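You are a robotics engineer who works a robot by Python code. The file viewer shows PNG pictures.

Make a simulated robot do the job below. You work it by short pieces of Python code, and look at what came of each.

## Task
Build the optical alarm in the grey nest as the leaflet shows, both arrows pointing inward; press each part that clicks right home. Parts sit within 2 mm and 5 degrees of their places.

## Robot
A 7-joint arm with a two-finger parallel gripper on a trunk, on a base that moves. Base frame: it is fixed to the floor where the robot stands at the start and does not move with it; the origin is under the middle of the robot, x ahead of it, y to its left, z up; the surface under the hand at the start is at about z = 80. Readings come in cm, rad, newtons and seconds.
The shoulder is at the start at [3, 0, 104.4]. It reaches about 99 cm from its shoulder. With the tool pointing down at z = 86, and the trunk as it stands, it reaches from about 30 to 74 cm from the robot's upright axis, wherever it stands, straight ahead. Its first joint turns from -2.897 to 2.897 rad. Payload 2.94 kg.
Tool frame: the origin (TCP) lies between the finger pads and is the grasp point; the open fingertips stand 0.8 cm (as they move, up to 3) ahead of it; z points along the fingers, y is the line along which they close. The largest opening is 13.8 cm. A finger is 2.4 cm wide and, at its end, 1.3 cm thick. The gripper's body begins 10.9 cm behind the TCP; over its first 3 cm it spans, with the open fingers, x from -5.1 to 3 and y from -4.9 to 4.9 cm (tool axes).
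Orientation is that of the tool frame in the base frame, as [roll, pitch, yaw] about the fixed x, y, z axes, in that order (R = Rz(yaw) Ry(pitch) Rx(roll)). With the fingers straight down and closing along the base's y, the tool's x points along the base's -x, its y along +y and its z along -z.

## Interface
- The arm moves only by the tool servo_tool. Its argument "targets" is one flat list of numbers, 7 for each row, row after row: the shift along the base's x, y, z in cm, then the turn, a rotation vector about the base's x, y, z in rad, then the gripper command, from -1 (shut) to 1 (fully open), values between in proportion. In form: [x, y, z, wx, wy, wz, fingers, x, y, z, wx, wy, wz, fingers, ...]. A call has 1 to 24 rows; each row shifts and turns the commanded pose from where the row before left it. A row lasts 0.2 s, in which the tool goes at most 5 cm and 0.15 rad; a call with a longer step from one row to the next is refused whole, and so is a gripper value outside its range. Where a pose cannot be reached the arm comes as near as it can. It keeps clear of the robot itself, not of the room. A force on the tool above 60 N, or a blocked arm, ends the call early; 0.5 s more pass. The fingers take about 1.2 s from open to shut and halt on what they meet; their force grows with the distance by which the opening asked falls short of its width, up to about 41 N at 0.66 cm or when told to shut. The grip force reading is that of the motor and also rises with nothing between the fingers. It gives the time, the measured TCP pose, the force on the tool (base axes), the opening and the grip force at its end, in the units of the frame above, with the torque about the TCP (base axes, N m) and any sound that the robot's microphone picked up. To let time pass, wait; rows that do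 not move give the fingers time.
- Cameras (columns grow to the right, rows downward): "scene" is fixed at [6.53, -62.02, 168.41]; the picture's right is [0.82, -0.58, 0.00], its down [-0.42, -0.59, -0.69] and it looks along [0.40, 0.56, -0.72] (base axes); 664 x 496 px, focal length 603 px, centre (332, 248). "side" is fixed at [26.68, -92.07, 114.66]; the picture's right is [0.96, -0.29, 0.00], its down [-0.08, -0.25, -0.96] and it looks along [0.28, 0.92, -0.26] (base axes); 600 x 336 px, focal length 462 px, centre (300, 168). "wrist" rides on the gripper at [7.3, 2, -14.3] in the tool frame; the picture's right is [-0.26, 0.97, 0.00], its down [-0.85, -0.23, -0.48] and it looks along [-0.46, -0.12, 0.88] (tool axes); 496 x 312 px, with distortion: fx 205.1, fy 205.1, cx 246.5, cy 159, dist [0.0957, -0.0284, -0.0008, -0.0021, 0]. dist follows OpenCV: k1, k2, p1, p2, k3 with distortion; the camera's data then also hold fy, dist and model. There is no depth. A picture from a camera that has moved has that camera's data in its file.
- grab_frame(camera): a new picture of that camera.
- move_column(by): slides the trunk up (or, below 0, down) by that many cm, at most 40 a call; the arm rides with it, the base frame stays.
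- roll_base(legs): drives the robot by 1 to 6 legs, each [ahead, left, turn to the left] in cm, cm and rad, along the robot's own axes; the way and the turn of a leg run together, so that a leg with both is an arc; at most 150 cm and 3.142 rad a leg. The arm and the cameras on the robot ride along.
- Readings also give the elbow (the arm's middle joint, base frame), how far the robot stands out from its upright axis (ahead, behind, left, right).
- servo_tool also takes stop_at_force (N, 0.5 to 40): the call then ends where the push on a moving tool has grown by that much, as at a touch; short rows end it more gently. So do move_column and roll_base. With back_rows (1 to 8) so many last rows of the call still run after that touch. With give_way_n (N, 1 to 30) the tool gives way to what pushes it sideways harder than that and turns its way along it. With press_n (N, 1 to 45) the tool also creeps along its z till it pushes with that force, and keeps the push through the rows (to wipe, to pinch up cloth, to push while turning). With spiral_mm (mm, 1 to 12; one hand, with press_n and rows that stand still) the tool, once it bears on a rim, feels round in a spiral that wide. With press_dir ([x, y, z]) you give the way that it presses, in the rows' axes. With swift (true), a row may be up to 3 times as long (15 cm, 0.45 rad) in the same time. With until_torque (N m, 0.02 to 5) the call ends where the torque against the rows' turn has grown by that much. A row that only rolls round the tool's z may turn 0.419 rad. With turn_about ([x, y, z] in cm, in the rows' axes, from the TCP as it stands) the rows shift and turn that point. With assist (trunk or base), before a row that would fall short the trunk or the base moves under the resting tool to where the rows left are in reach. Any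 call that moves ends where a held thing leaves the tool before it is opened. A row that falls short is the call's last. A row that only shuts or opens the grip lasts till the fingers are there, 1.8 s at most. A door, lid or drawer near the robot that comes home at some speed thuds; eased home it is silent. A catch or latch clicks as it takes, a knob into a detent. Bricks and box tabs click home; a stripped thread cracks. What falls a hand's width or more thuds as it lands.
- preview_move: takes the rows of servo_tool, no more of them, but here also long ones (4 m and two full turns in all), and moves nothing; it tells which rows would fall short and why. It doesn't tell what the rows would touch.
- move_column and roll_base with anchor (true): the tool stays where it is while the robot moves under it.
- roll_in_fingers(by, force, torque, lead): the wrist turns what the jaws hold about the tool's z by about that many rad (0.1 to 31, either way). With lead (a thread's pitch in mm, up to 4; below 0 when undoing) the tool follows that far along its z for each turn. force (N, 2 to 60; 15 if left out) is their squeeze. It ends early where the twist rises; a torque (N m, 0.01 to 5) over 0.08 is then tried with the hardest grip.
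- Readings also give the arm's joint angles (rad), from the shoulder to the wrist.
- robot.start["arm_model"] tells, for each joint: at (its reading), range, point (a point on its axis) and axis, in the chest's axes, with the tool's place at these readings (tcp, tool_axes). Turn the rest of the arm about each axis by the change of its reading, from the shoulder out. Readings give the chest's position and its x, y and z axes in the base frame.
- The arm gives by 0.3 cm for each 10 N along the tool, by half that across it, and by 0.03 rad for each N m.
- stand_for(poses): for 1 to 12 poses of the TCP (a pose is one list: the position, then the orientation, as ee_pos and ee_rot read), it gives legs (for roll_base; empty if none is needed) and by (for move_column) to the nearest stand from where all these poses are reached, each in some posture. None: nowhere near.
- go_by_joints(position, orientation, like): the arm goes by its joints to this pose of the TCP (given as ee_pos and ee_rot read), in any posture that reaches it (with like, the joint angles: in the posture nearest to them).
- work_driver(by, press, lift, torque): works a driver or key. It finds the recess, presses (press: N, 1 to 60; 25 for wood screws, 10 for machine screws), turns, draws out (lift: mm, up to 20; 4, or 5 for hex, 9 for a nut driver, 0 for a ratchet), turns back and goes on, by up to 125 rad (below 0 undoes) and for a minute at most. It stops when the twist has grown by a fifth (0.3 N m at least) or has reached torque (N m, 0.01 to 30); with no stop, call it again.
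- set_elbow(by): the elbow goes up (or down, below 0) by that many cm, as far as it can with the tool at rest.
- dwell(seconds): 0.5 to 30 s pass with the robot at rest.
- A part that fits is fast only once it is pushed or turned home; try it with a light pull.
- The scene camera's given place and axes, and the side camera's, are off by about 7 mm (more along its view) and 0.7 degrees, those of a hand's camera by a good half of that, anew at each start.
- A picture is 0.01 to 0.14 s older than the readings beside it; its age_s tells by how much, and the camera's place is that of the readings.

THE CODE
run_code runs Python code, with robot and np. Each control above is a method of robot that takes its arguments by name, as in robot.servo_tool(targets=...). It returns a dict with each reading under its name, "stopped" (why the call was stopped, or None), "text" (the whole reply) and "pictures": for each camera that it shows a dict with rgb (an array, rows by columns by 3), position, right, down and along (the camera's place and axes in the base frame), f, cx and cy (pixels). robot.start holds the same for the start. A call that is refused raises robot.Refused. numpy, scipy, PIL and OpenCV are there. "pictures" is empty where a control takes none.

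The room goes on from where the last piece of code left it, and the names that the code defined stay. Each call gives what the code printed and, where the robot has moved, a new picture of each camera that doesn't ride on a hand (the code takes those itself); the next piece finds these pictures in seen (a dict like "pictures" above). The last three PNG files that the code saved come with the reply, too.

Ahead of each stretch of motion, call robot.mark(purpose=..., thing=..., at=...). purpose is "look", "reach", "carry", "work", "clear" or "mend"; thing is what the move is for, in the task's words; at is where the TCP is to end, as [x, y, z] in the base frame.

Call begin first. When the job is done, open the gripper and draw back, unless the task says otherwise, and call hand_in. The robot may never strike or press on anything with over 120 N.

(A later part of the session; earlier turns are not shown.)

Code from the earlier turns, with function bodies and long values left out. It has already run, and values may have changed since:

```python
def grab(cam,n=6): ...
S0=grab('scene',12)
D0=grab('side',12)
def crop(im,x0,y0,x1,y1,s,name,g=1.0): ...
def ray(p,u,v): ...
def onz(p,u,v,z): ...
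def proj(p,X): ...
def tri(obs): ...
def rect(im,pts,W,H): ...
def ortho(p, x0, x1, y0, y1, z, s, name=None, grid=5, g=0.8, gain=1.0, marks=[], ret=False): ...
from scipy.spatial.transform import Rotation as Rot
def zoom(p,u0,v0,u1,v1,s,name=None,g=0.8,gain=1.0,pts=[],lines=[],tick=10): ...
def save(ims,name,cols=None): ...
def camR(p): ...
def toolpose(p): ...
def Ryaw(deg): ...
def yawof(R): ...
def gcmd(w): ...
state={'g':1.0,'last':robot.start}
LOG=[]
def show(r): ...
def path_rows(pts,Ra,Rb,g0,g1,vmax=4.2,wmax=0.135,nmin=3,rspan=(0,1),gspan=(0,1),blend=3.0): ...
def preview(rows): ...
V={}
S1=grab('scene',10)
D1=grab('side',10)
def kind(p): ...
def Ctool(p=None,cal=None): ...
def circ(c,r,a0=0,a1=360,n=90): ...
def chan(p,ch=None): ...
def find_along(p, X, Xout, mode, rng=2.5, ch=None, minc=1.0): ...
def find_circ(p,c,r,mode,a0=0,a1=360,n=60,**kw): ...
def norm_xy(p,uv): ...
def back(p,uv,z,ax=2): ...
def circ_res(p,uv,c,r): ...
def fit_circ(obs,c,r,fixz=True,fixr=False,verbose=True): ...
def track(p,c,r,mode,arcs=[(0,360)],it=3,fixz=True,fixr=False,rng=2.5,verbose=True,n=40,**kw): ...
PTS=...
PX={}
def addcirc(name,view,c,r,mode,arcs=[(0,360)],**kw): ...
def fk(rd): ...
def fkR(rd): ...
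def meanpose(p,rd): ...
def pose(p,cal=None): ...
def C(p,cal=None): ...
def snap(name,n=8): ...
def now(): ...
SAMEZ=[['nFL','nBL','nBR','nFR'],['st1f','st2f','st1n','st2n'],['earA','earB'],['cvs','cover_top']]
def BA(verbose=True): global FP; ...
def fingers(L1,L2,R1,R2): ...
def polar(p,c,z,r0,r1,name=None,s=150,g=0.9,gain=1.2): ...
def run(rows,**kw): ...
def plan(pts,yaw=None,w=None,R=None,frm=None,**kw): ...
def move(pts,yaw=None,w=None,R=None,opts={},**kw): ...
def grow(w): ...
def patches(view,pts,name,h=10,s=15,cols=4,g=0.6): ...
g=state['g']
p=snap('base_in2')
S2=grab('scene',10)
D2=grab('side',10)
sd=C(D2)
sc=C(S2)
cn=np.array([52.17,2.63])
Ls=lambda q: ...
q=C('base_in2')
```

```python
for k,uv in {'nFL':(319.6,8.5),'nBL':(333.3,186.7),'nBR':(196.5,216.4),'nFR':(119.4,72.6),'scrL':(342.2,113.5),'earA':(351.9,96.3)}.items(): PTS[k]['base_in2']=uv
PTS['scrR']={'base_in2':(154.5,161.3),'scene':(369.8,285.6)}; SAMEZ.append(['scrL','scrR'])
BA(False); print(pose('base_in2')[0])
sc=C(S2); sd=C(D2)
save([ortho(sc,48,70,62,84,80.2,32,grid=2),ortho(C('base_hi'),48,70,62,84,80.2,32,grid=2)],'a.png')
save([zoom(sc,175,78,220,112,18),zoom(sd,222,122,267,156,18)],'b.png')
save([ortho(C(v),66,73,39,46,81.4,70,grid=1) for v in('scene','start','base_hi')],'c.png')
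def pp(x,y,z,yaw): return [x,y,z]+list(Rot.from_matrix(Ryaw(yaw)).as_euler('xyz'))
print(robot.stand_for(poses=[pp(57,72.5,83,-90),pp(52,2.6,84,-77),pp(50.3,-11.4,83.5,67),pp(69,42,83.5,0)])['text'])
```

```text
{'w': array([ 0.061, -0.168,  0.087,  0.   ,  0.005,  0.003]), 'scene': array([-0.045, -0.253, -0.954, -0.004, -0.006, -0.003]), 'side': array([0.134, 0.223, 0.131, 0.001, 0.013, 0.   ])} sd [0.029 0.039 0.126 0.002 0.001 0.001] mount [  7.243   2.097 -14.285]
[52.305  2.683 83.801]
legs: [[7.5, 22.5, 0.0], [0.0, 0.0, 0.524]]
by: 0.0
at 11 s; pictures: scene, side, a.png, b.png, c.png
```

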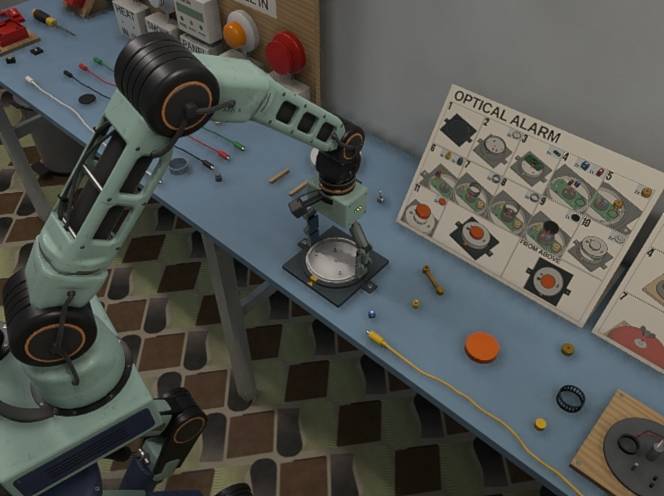

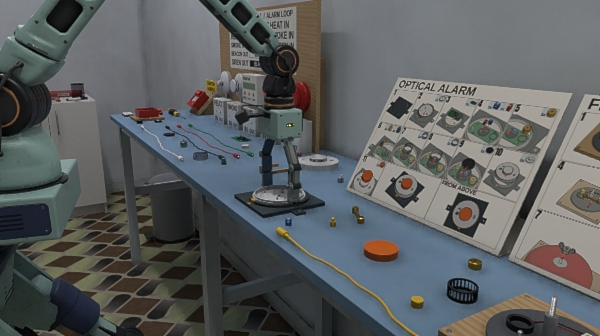

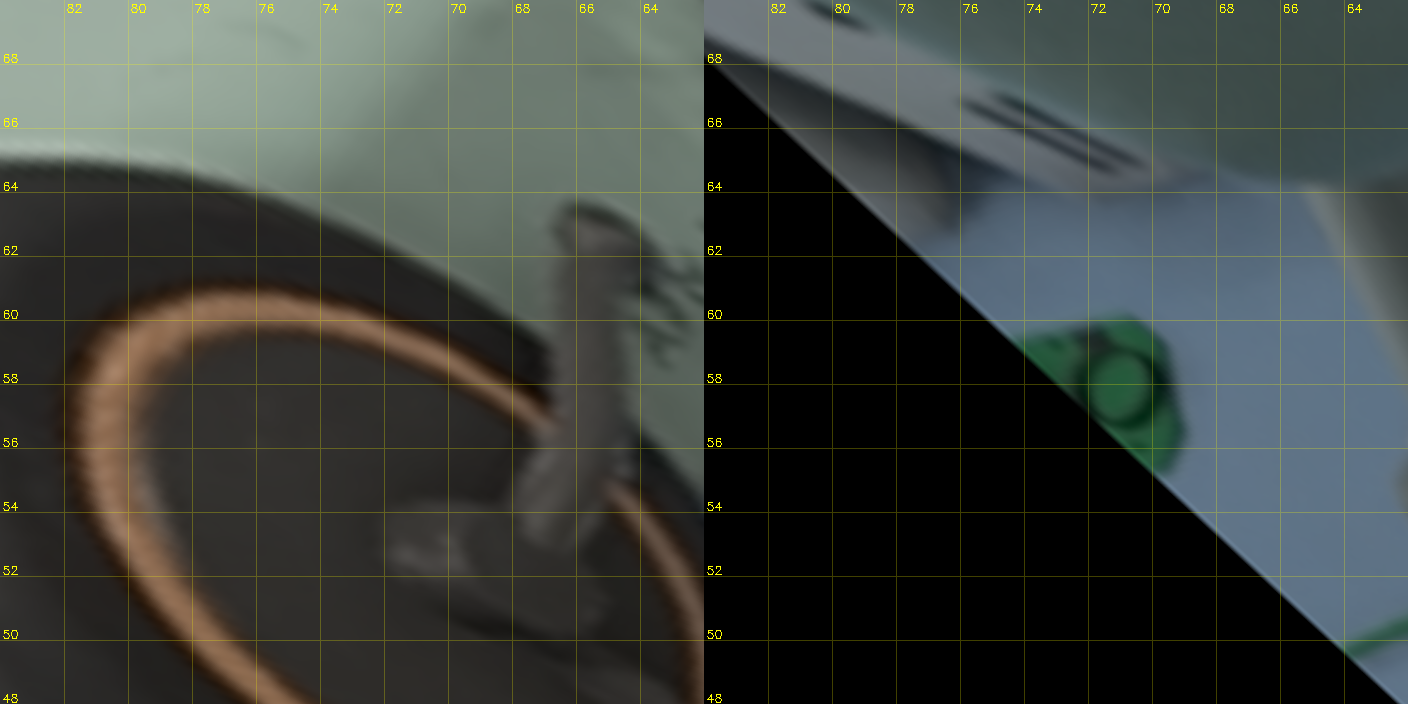

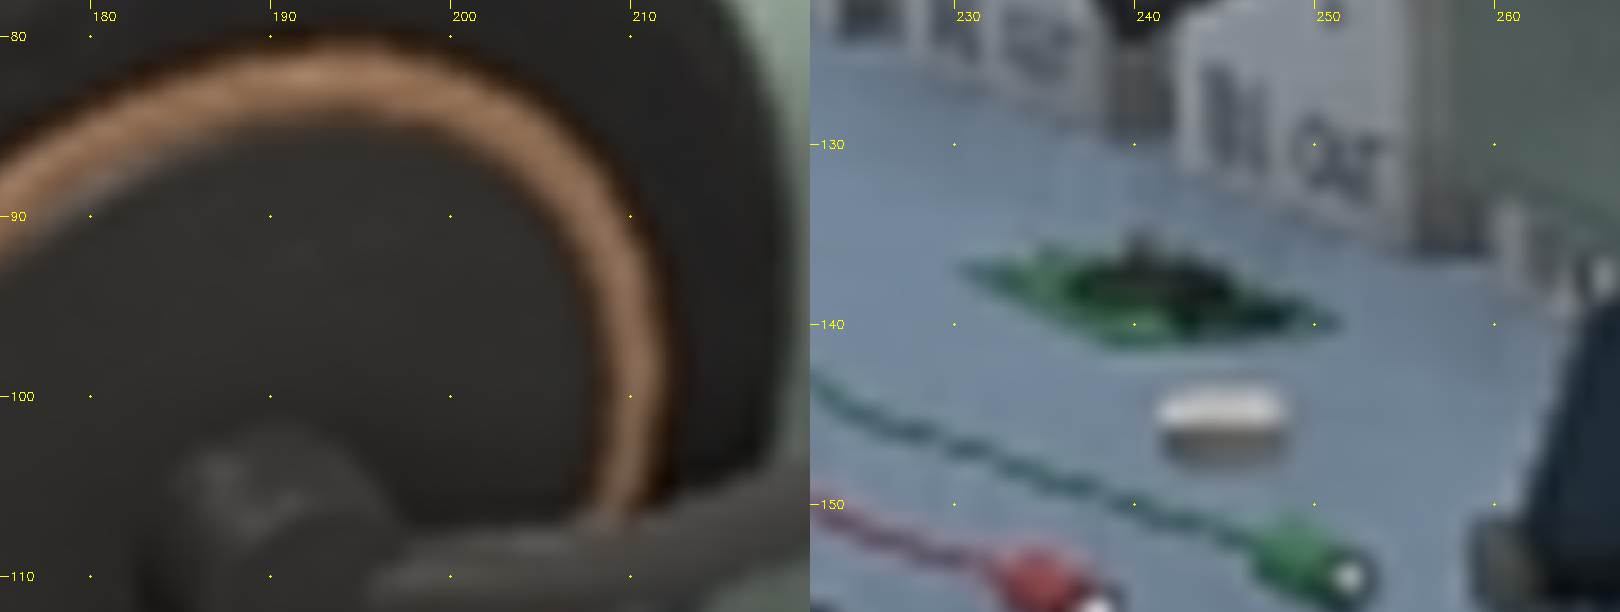

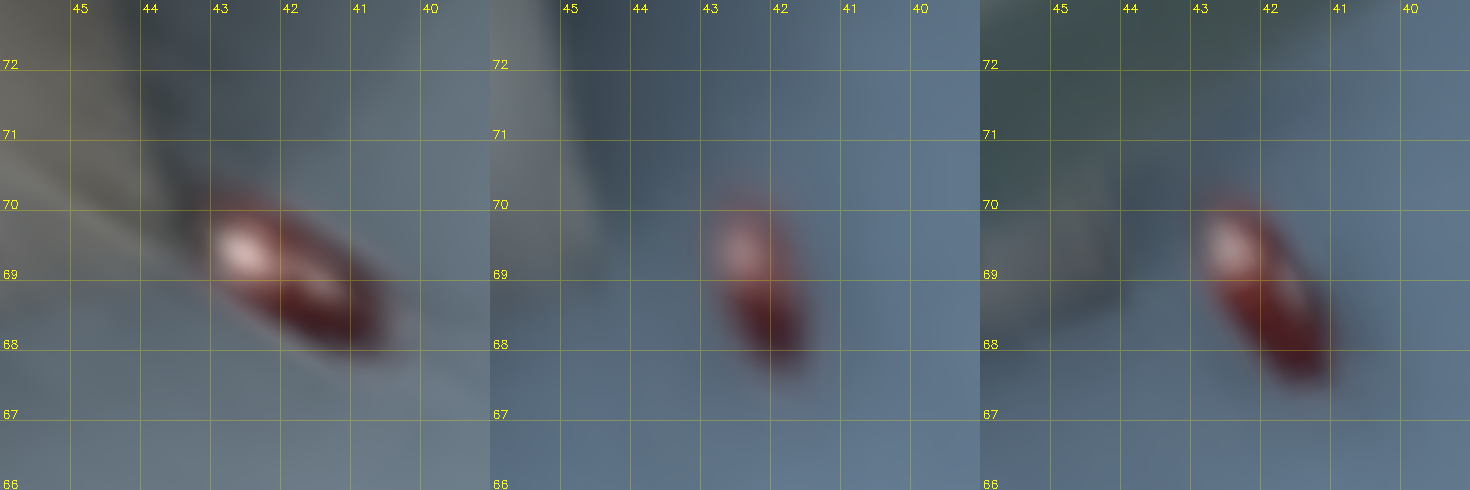

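```python
V['scene1']=S1; V['side1']=D1
sc=C(S1)
save([ortho(sc,48,70,62,84,80.2,32,grid=2),zoom(sc,175,78,220,112,18)],'a.png')
zoom(S0,100,0,340,150,6,'b.png')
zoom(D0,190,0,340,160,7,'c.png')
```

```text
at 11 s; pictures: a.png, b.png, c.png
```

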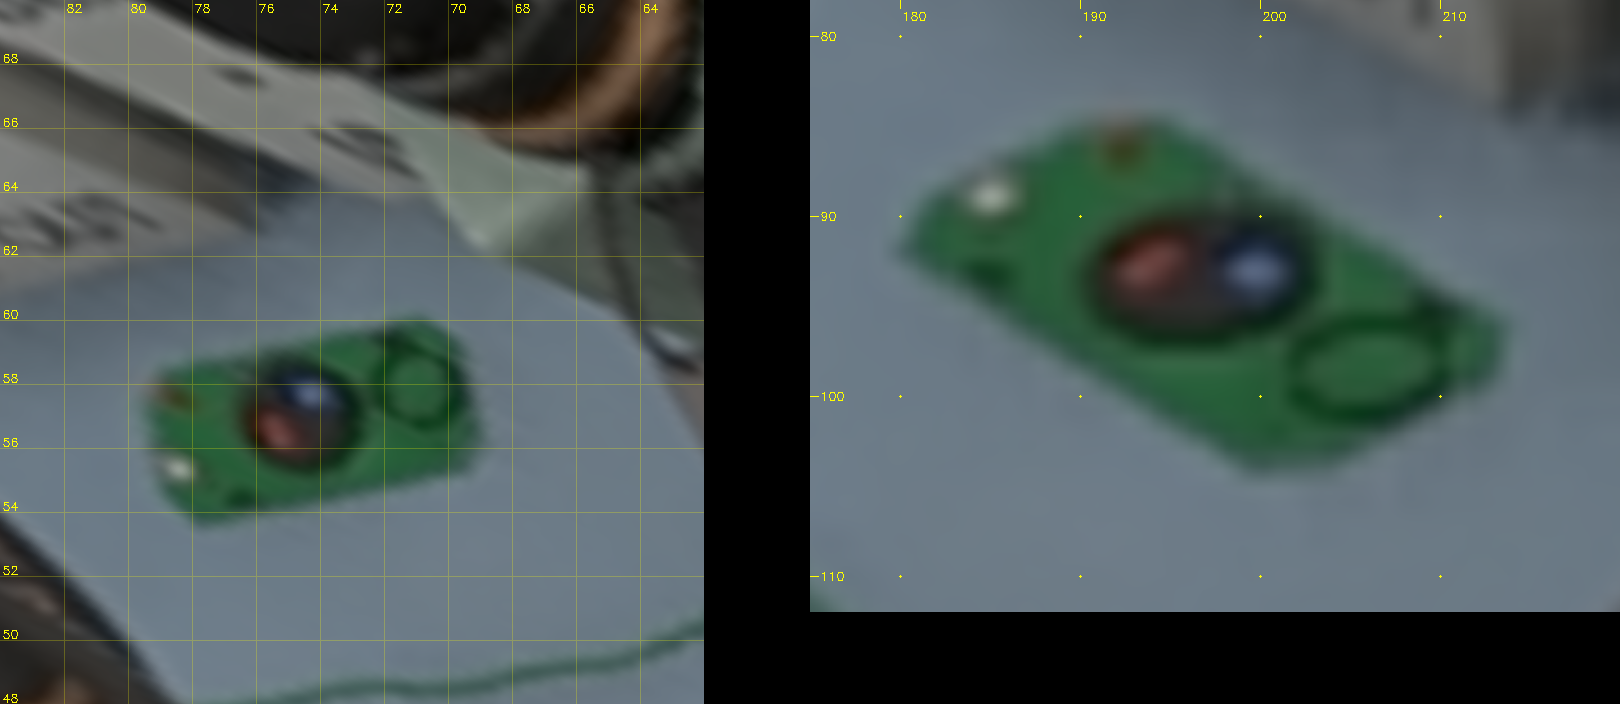

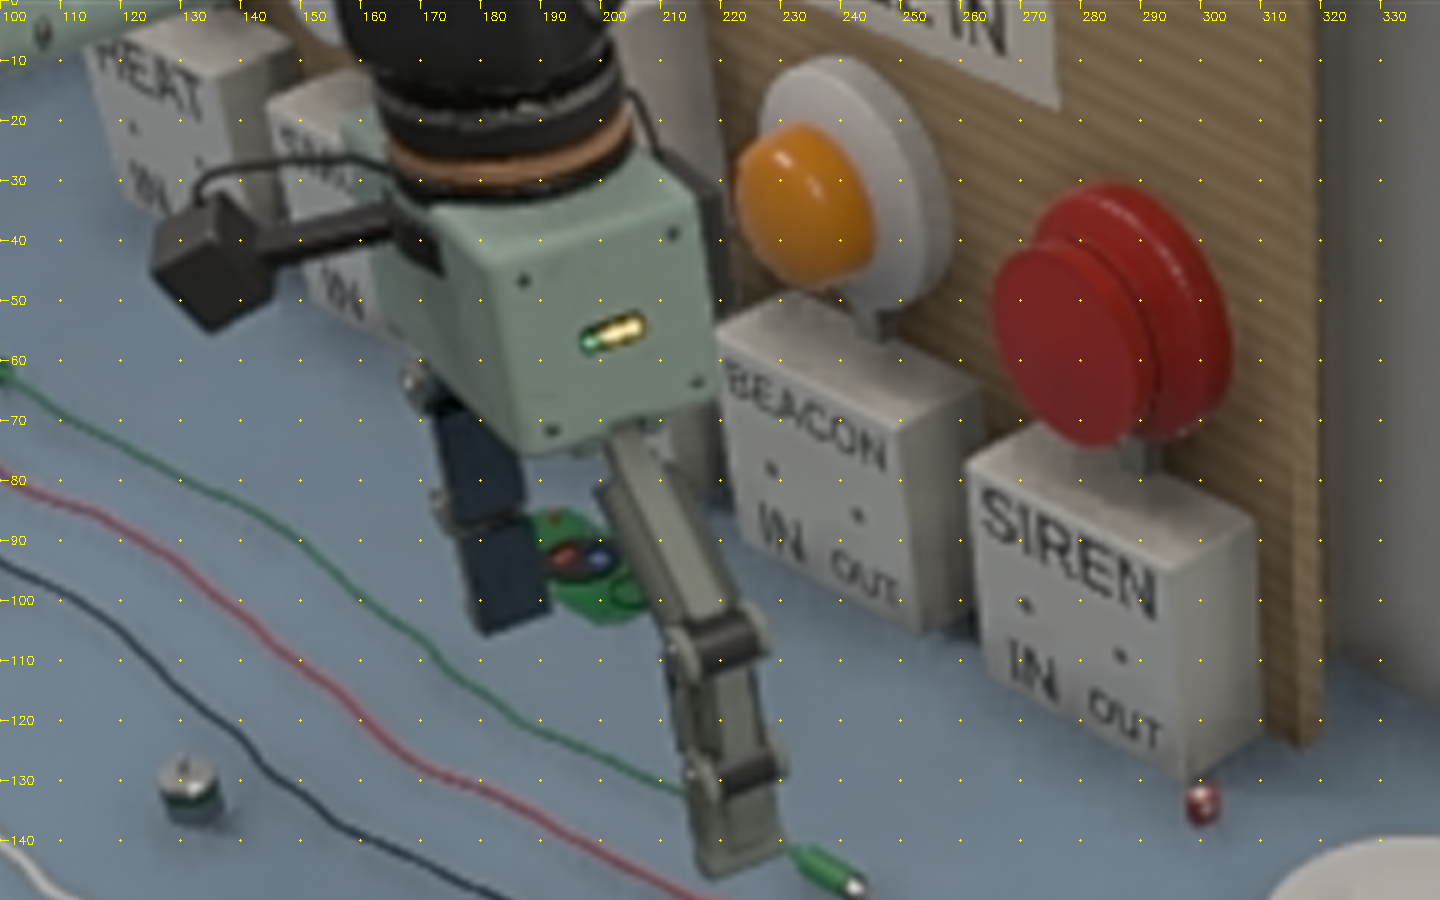

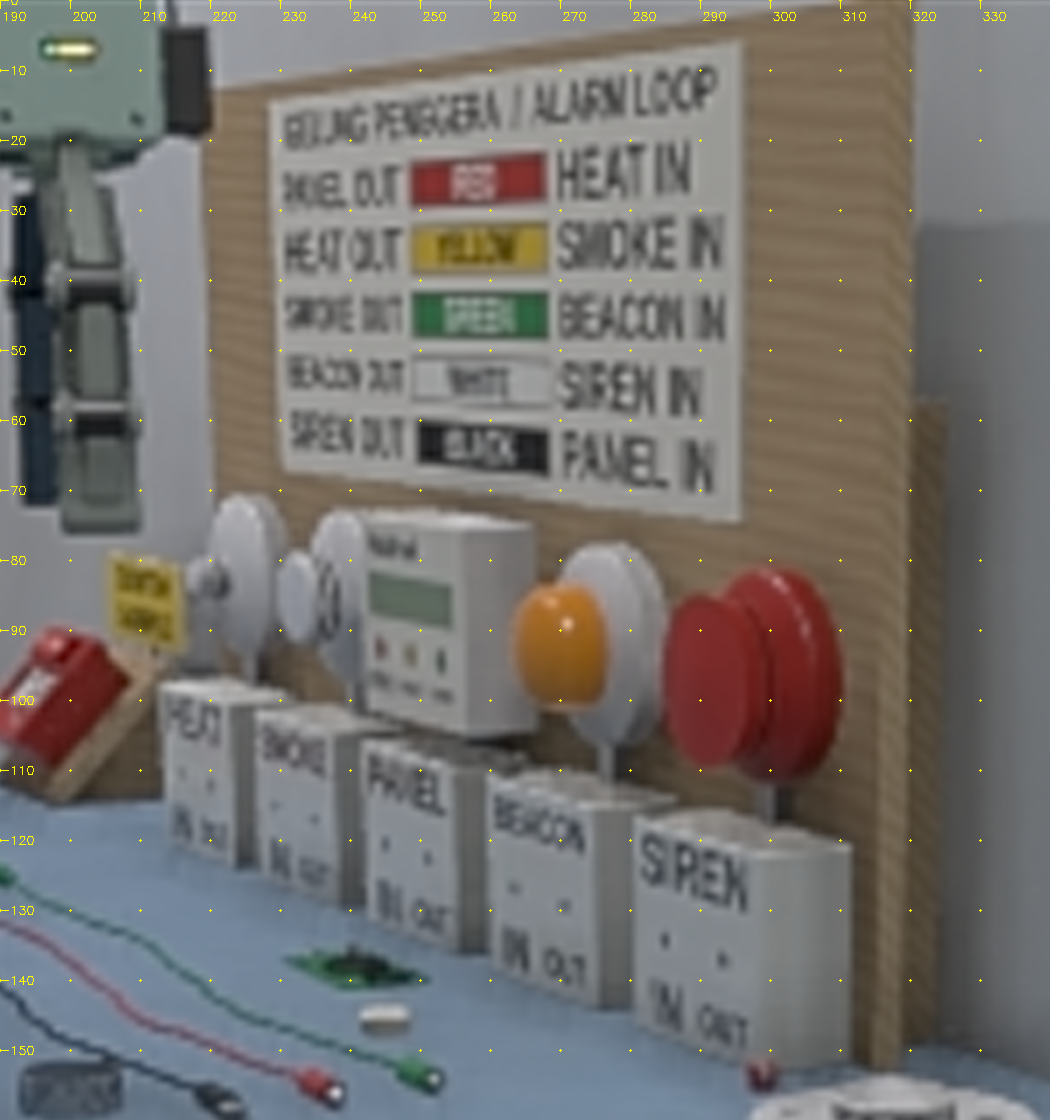

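```python
sc=C('scene'); sd=C('side')
A=np.radians(13.2); NN=np.array([np.cos(A),np.sin(A),0]); TT=np.array([-np.sin(A),np.cos(A),0])
nt=lambda X: np.array([np.dot(X[:2],NN[:2]),np.dot(X[:2],TT[:2])])
for n,a,b in [('siren box top FR',(295,94.5),(298.5,122)),('siren box top BR',(309,86),(311.5,120.5)),('siren top FL',(261,77),(280.5,116.5)),('beacon top FR',(249.5,71.5),(275,115.3)),('siren face',(278.5,58),(291.5,97)),('beacon tip',(231,36),(268,93)),('wallboard foot',(317,125),(315,153.5)),('siren box foot',(297.5,130),(299,153))]:
    X,e=tri([(sc,*a),(sd,*b)]); print(n,X,nt(X),e)
for n,a in [('siren foot FR',(297.5,130)),('siren foot BR',(310,121.5)),('beacon foot FR',(253.5,105.7)),('wall foot F',(317,125)),('wall foot B',(320.7,122.7))]:
    X=onz(sc,*a,80.03); print(n,X,nt(X))
for n,X in dict(board=[56.9,74.3],red=[69.4,42.4],blue=[50.3,-11.4],nest=[52.17,2.62],lid=[32.5,88],cover=[71.06,29.77]).items(): print(n,nt(np.array(X)))
for n,a in [('table edge',(230,248.5)),('table edge2',(500,444))]:
    X=onz(sc,*a,80.03); print(n,X,nt(X))
X=onz(sc,247,400,0); print('leg foot',X,nt(X))
zoom(S0,0,180,330,496,4,'a.png',tick=20,g=0.6); zoom(D0,0,0,300,336,4,'b.png',tick=20,g=0.6)
```

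```text
siren box top FR [70.13  45.159 90.353] [78.59  27.952] [array([ 0.1 , -0.07]), array([-0.08,  0.04])]
siren box top BR [74.83  46.253 90.434] [83.415 27.944] [array([ 0.1 , -0.07]), array([-0.08,  0.04])]
siren top FL [67.304 56.252 90.565] [78.371 39.397] [array([ 0.13, -0.09]), array([-0.1 ,  0.05])]
beacon top FR [66.459 60.444 90.374] [78.505 43.671] [array([ 0.27, -0.19]), array([-0.22,  0.11])]
siren face [69.432 50.557 97.594] [79.143 33.366] [array([ 0.22, -0.15]), array([-0.17,  0.09])]
beacon tip [65.656 66.798 97.334] [79.175 50.041] [array([ 0.33, -0.24]), array([-0.26,  0.12])]
wallboard foot [75.47  44.201 80.048] [83.569 25.799] [array([-0.09,  0.06]), array([ 0.08, -0.04])]
siren box foot [70.175 44.856 80.384] [78.564 27.646] [array([ 0.26, -0.18]), array([-0.22,  0.11])]
siren foot FR [70.334 45.255 80.03 ] [78.81  27.999]
siren foot BR [74.904 46.512 80.03 ] [83.546 28.178]
beacon foot FR [66.67  60.957 80.03 ] [78.828 44.122]
wall foot F [75.518 44.231 80.03 ] [83.623 25.818]
wall foot B [76.84 44.52 80.03] [84.976 25.797]
board [72.363 59.344]
red [77.248 25.432]
blue [ 46.368 -22.585]
nest [51.39  -9.362]
lid [51.736 78.254]
cover [75.981 12.757]
table edge [37.113 18.756 80.03 ] [40.416  9.785]
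table edge2 [ 51.706 -42.49   80.03 ] [ 40.638 -53.175]
leg foot [38.252 30.757  0.   ] [44.265 21.21 ]
at 11 s; pictures: a.png, b.png
```

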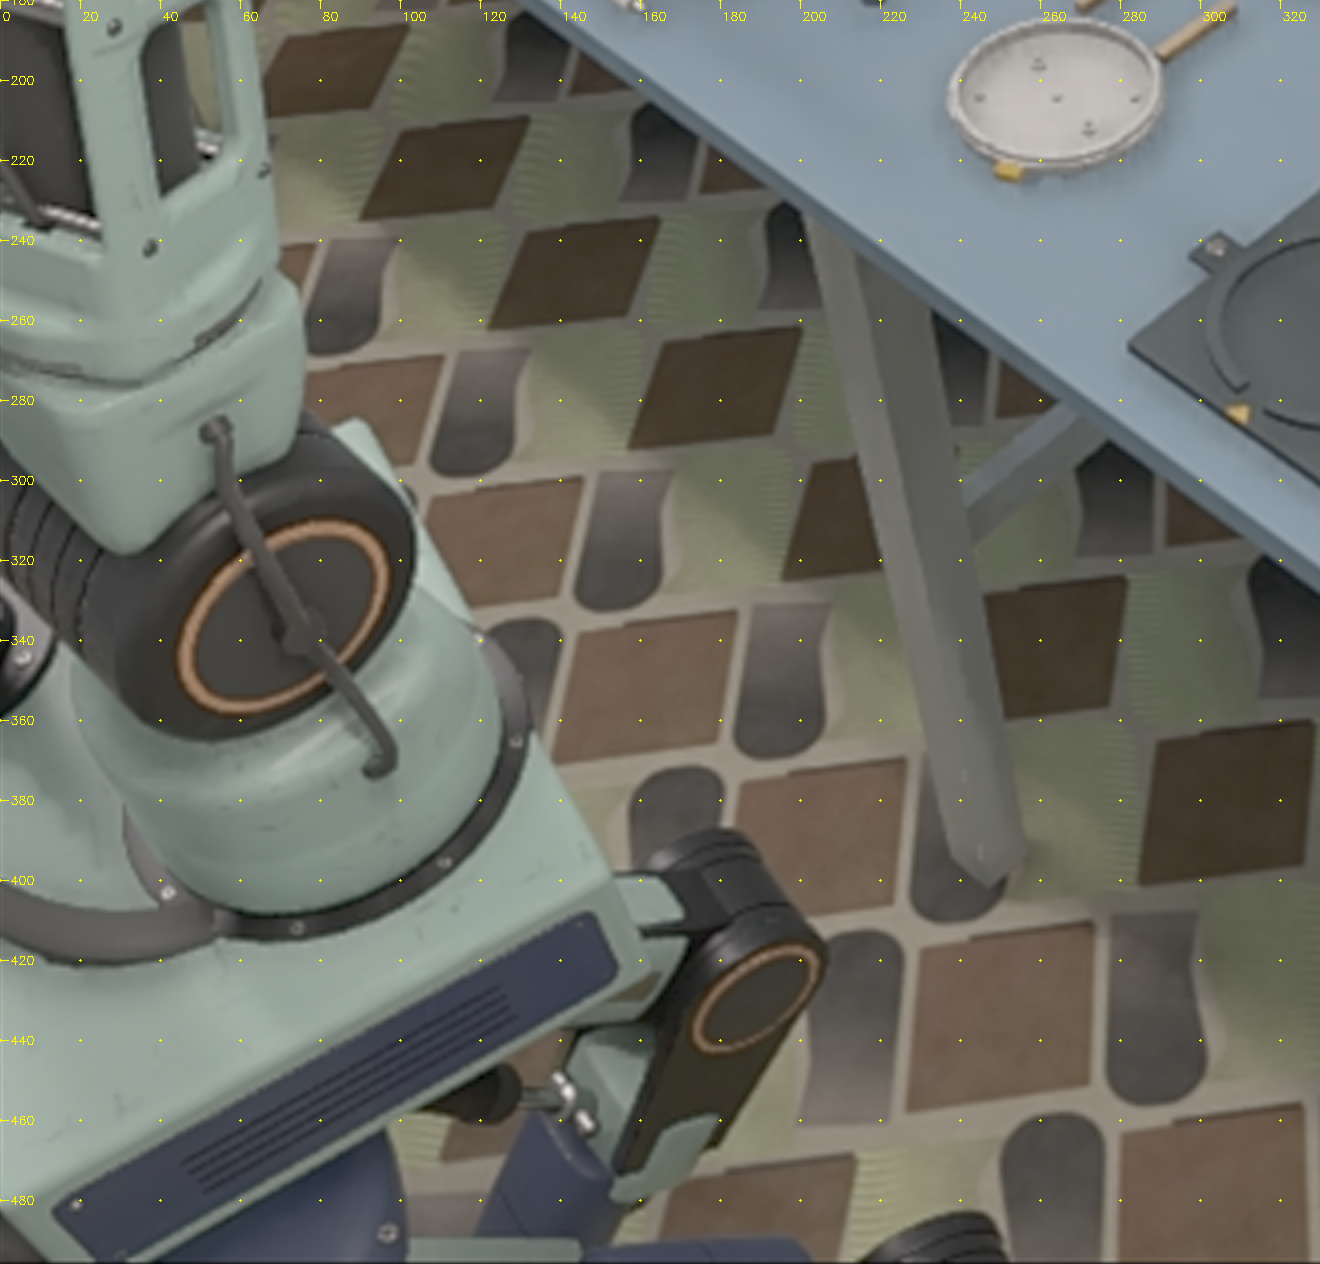

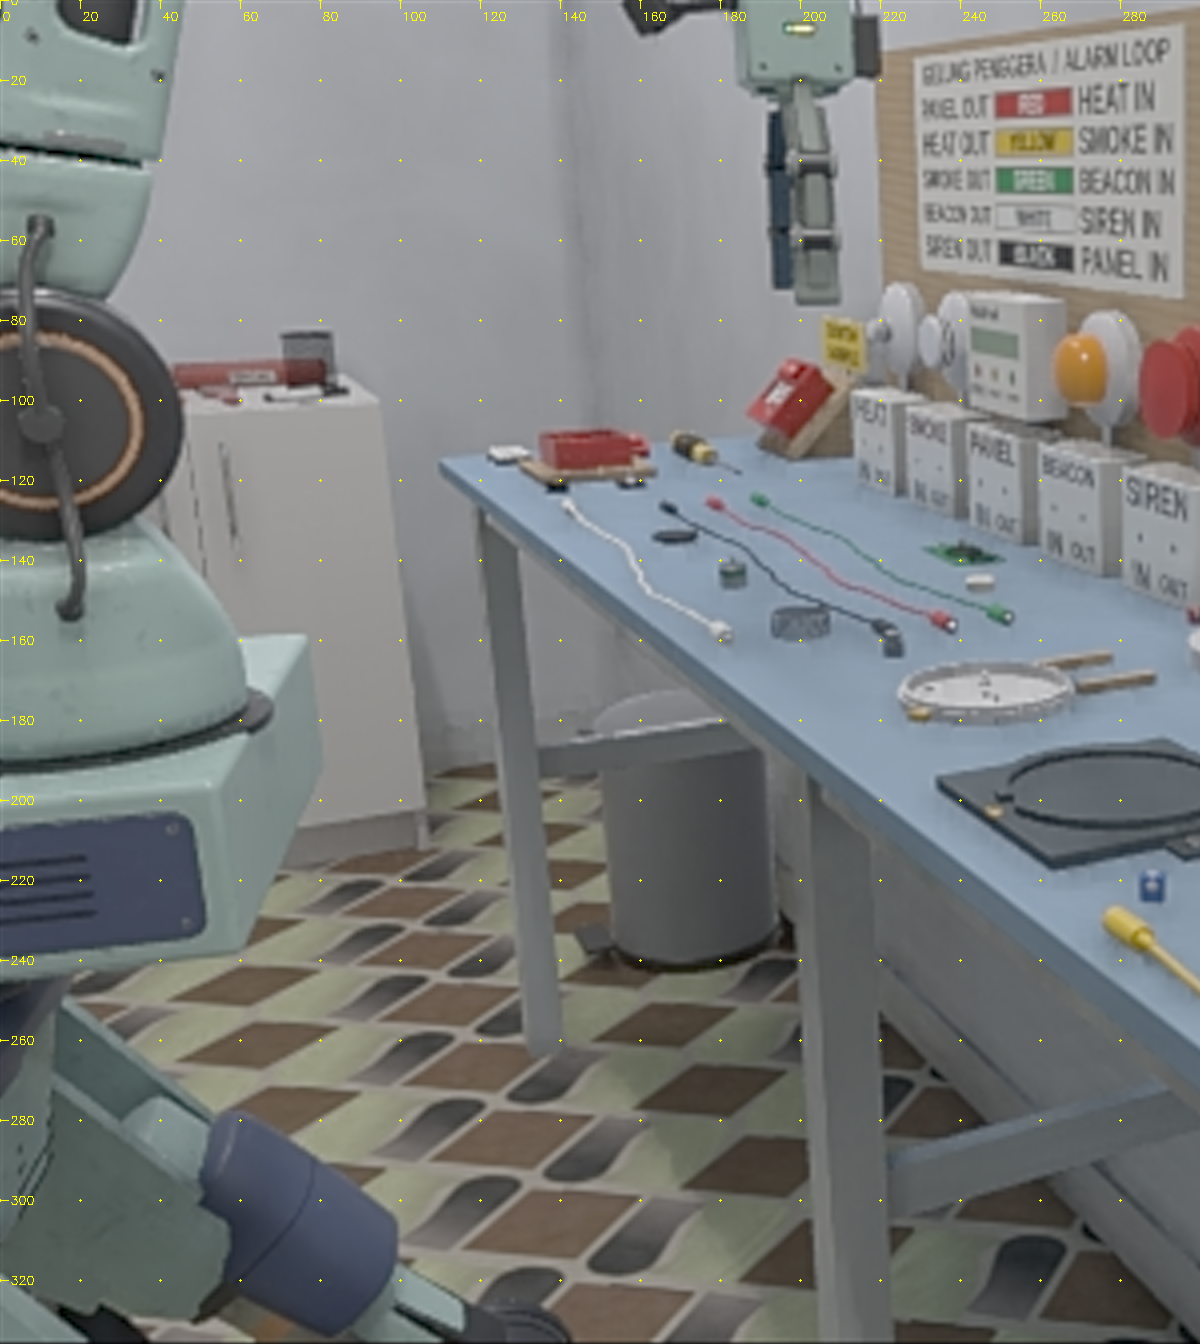

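```python
g=state['g']
r=run([[0,0,-0.2,0,0,0,g]]*2+[[0,0,0,0,0,0,g]])
robot.mark(purpose='clear',thing='white base',at=[52.25,2.7,93])
go=gcmd(12.6)
r=run([[0,0,0.5,0,0,0,g],[0,0,0.4,0,0,0,g],[0,0,0,0,0,0,go],[0,0,1.0,0,0,0,go],[0,0,2.6,0,0,0,go],[0,0,3,0,0,0,go],[0,0,2,0,0,0,go],[0,0,0.7,0,0,0,go]])
p=snap('base_done'); zoom(p,150,30,340,190,7,'a.png')
```

```text
clock: 12.0 | ee_pos: [52.25, 2.75, 83.81] | ee_rot: [3.137, 0.002, -2.911] | ft_force: [-1.3, 1.2, 18.6] | wrist_torque: [0.13, 0.21, -0.01] | opening: 11.19 | grip_force: 40.5 | joints allow a turn about the tool's z of: [4.014, -3.665] | robot x, y, heading: [0.15, 0.14, 0.001]
  tool [52.247  2.766 83.803] yaw,tilt [13.178 -0.045  0.317] | cmd [52.235  2.715 82.832] [13.225  0.039  0.15 ]
clock: 14.2 | ee_pos: [52.22, 2.57, 93.16] | ee_rot: [3.14, -0.001, -2.913] | ft_force: [-0.1, -0.1, 0.1] | wrist_torque: [0.02, 0.0, -0.02] | opening: 12.6 | grip_force: 0.0 | joints allow a turn about the tool's z of: [4.014, -3.665] | robot x, y, heading: [0.15, 0.14, 0.001]
  tool [52.241  2.581 93.088] yaw,tilt [13.126  0.126 -0.046] | cmd [52.235  2.715 93.032] [13.225  0.039  0.15 ]
at 14 s; pictures: scene, side, a.png
```

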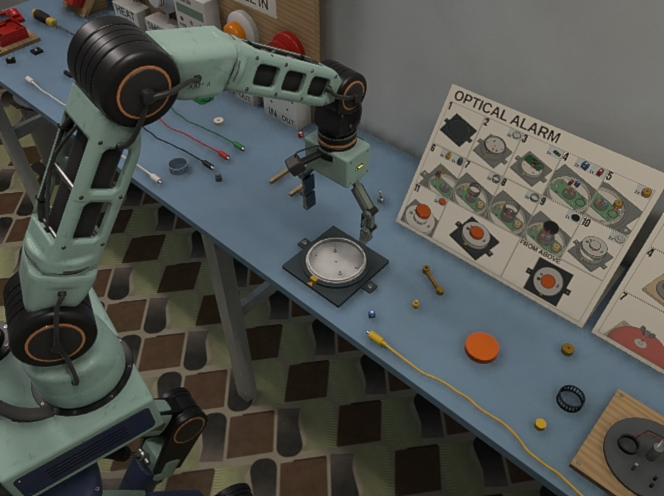

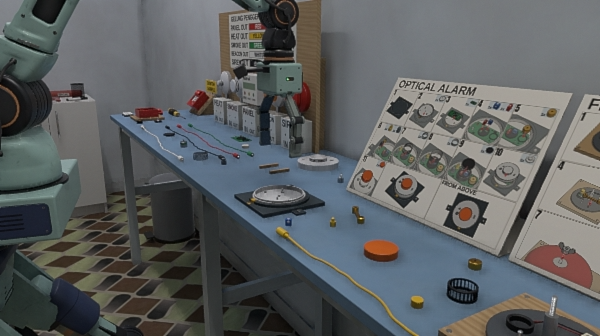

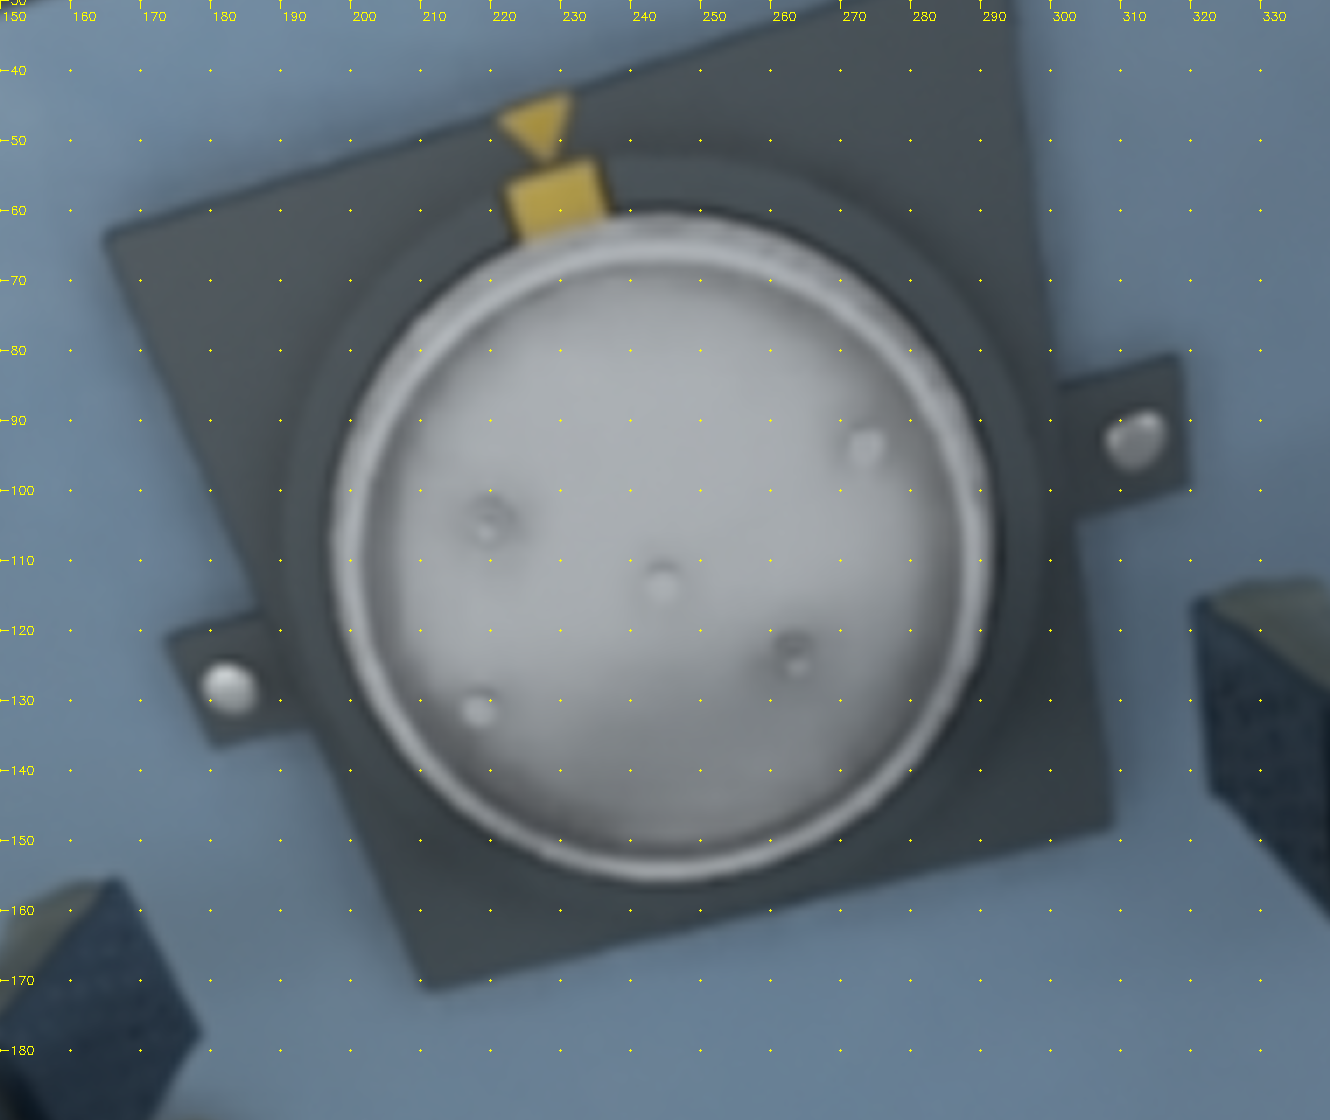

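```python
S3=grab('scene',8); D3=grab('side',8); V['scene3']=S3; V['side3']=D3
def W(n,t,z=0): return n*NN+t*TT+np.array([0,0,z])
def roll_to(n,t,hd=np.radians(13.2),**kw):
    x,y,h=state['last']['robot x, y, heading']; d=W(n,t)[:2]-[x,y]; th=hd-h
    c,s=np.cos(h),np.sin(h); db=np.array([c*d[0]+s*d[1],-s*d[0]+c*d[1]])
    if abs(th)<0.03: th=0; al=db
    else: al=np.linalg.solve([[np.sin(th)/th,-(1-np.cos(th))/th],[(1-np.cos(th))/th,np.sin(th)/th]],db)
    r=robot.roll_base(legs=[[float(al[0]),float(al[1]),float(th)]],**kw); show(r)
    x2,y2,h2=r['robot x, y, heading']; Rz=Rot.from_euler('z',h2-h).as_matrix()
    if not kw.get('anchor'):
        state['cT']=Rz@(state['cT']-[x,y,0])+[x2,y2,0]; state['cR']=Rz@state['cR']
    T,Rn=now(); print('  tool',T,yawof(Rn),'cmd',state['cT'],yawof(state['cR']),'stand',nt(np.array([x2,y2])),r['stands out'],r['chest position'],r['chest axes'],r['stopped'])
    return r
robot.mark(purpose='reach',thing='green circuit board',at=[56.9,74.3,83.3])
r=roll_to(9.5,29)
```

```text
clock: 17.4 | ee_pos: [53.13, 43.49, 93.1] | ee_rot: [-3.14, -0.004, -2.689] | ft_force: [0.0, 0.6, 0.2] | wrist_torque: [0.02, -0.01, -0.02] | opening: 12.6 | grip_force: 0.2 | robot x, y, heading: [2.75, 29.64, 0.228]
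  tool [53.126 43.537 93.06 ] [25.913  0.169 -0.122] cmd [52.919 43.871 93.032] [26.232  0.072  0.137] stand [ 9.446 28.229] [57.7, 28.3, 28.3, 28.3] [2.69, 29.47, 104.29] [[0.9752, 0.2215, 0.0001], [-0.2215, 0.9752, 0.0001], [-0.0001, -0.0001, 1.0]] None
at 17 s; pictures: scene, side
```

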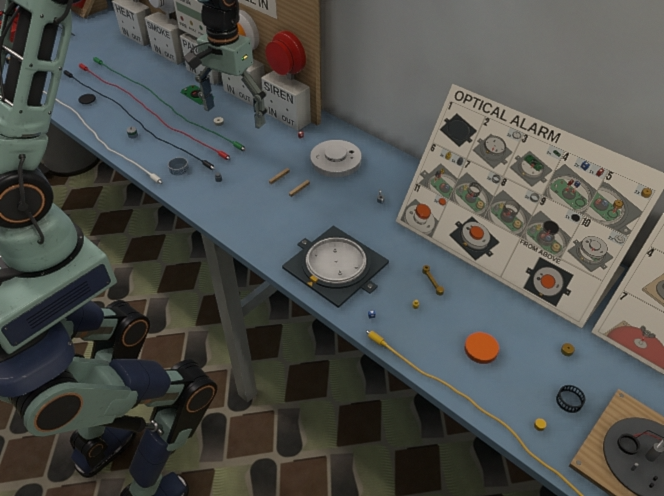

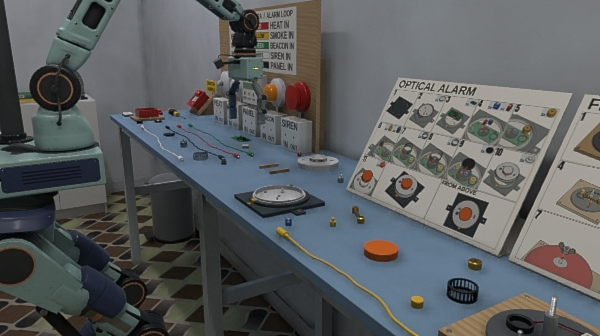

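```python
def chest(rd): return np.array(rd['chest position']),Rot.from_matrix(np.array(rd['chest axes']).T).as_matrix()
c0,Rc0=chest(LOG[-2]); c1,Rc1=chest(LOG[-1])
cT,cR=V['base_done']['cmd']
state['cT']=c1+Rc1@Rc0.T@(cT-c0); state['cR']=Rc1@Rc0.T@cR; print(state['cT'],yawof(state['cR']))
def roll_to(n,t,hd=np.radians(13.2),**kw):
    c0,Rc0=chest(state['last']); x,y=c0[:2]; h=np.arctan2(Rc0[1,0],Rc0[0,0]); d=W(n,t)[:2]-[x,y]; th=hd-h
    c,s=np.cos(h),np.sin(h); db=np.array([c*d[0]+s*d[1],-s*d[0]+c*d[1]])
    if abs(th)<0.03: th=0; al=db
    else: al=np.linalg.solve([[np.sin(th)/th,-(1-np.cos(th))/th],[(1-np.cos(th))/th,np.sin(th)/th]],db)
    r=robot.roll_base(legs=[[float(al[0]),float(al[1]),float(th)]],**kw); show(r)
    c1,Rc1=chest(r)
    if not kw.get('anchor'):
        state['cT']=c1+Rc1@Rc0.T@(state['cT']-c0); state['cR']=Rc1@Rc0.T@state['cR']
    T,Rn=now(); print('  tool',T,yawof(Rn),'cmd',state['cT'],yawof(state['cR']),'stand',nt(c1),r['stands out'],c1,r['stopped'])
    return r
p=snap('rolled1'); zoom(p,0,0,496,312,3,'a.png',tick=20,pts=[proj(C(p),PX[k]) for k in PX])
rows=plan([56.7,74.3,90],yaw=103,w=6.0); preview(rows)
```

```text
[53.051 43.622 92.903] [26.022  0.072  0.143]
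every row is in reach
at 17 s; pictures: scene, side, a.png
```

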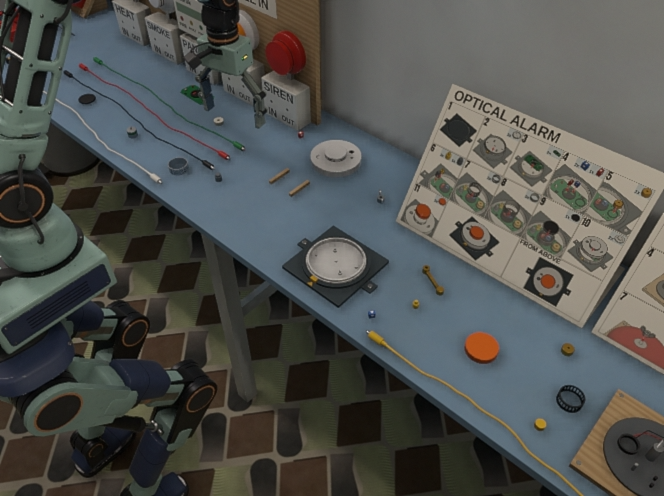

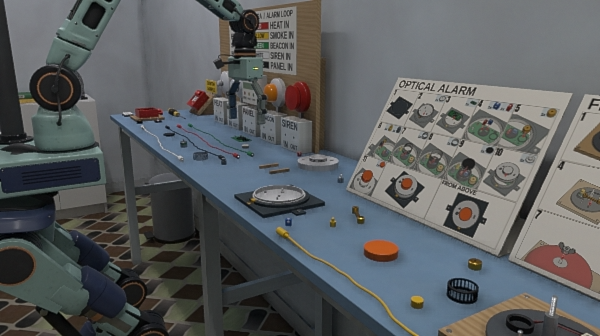

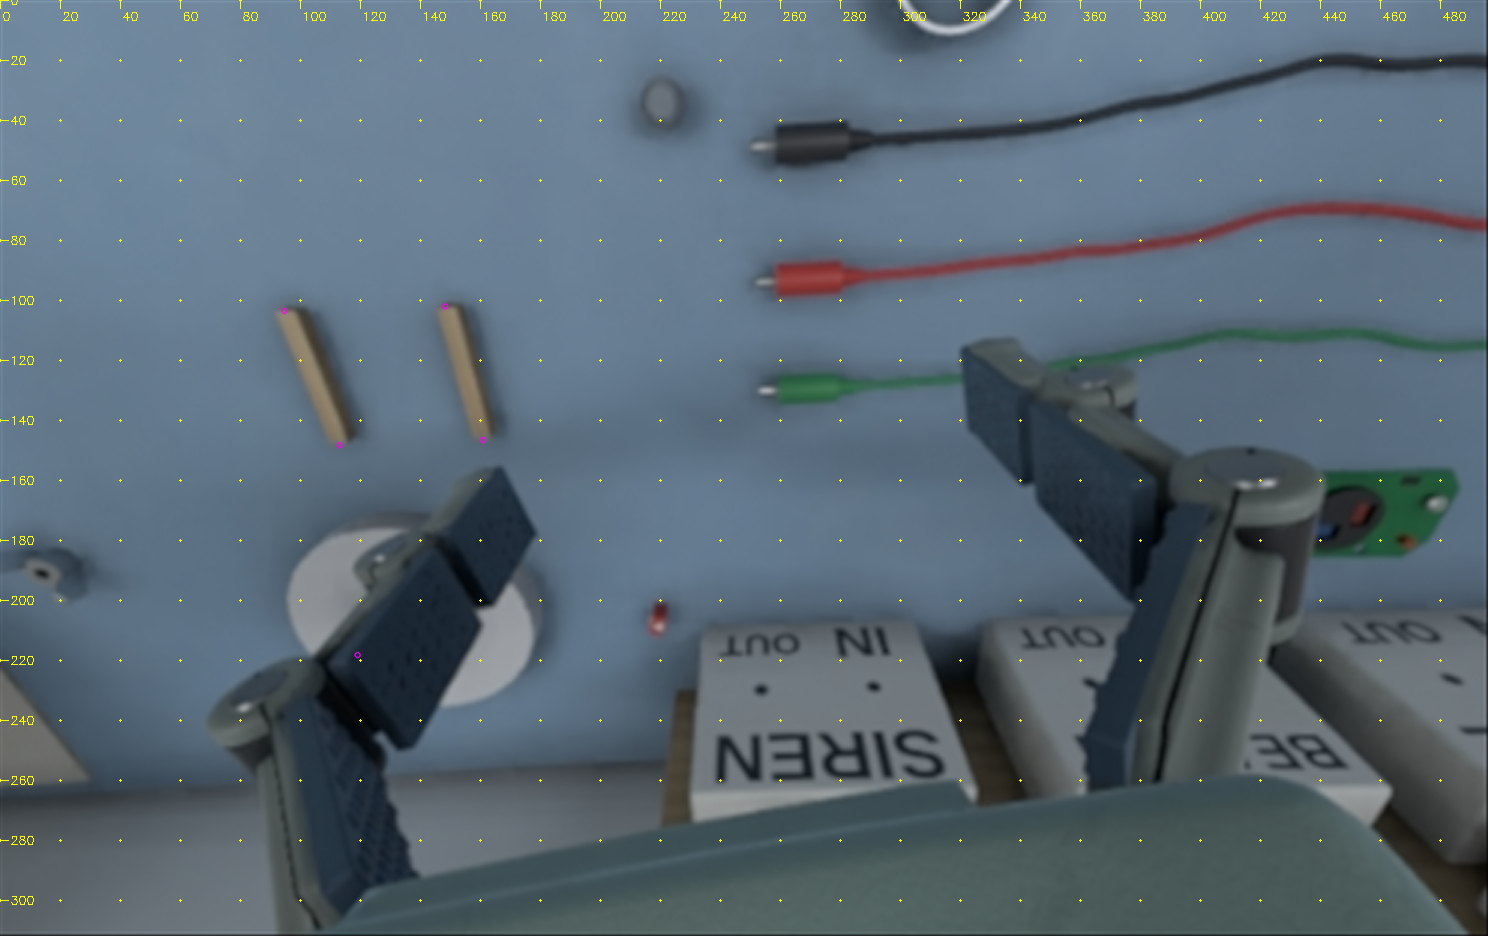

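```python
r=move([W(68.5,57,92),W(72.2,59.3,87.5)],yaw=103,w=5.0,rspan=(0,0.8),gspan=(0,0.5))
p=snap('board_hi'); zoom(p,0,0,496,312,3,'a.png',tick=20)
ortho(C(p),51,63,68,81,80.2,90,'b.png',grid=1,g=0.6)
zoom(p,190,90,300,180,12,'c.png',g=0.6)
```

```text
clock: 20.8 | ee_pos: [56.77, 74.15, 87.78] | ee_rot: [-3.141, -0.007, -1.344] | ft_force: [0.0, 0.1, 0.2] | wrist_torque: [0.0, 0.02, -0.01] | opening: 5.04 | grip_force: 0.1 | joints allow a turn about the tool's z of: [4.189, -2.269] | robot x, y, heading: [2.75, 29.67, 0.228]
  tool [56.806 74.101 87.675] yaw,tilt [102.978  -0.098  -0.434] | cmd [56.751 74.22  87.5  ] [103.   0.  -0.]
at 21 s; pictures: scene, side, a.png, b.png, c.png
```

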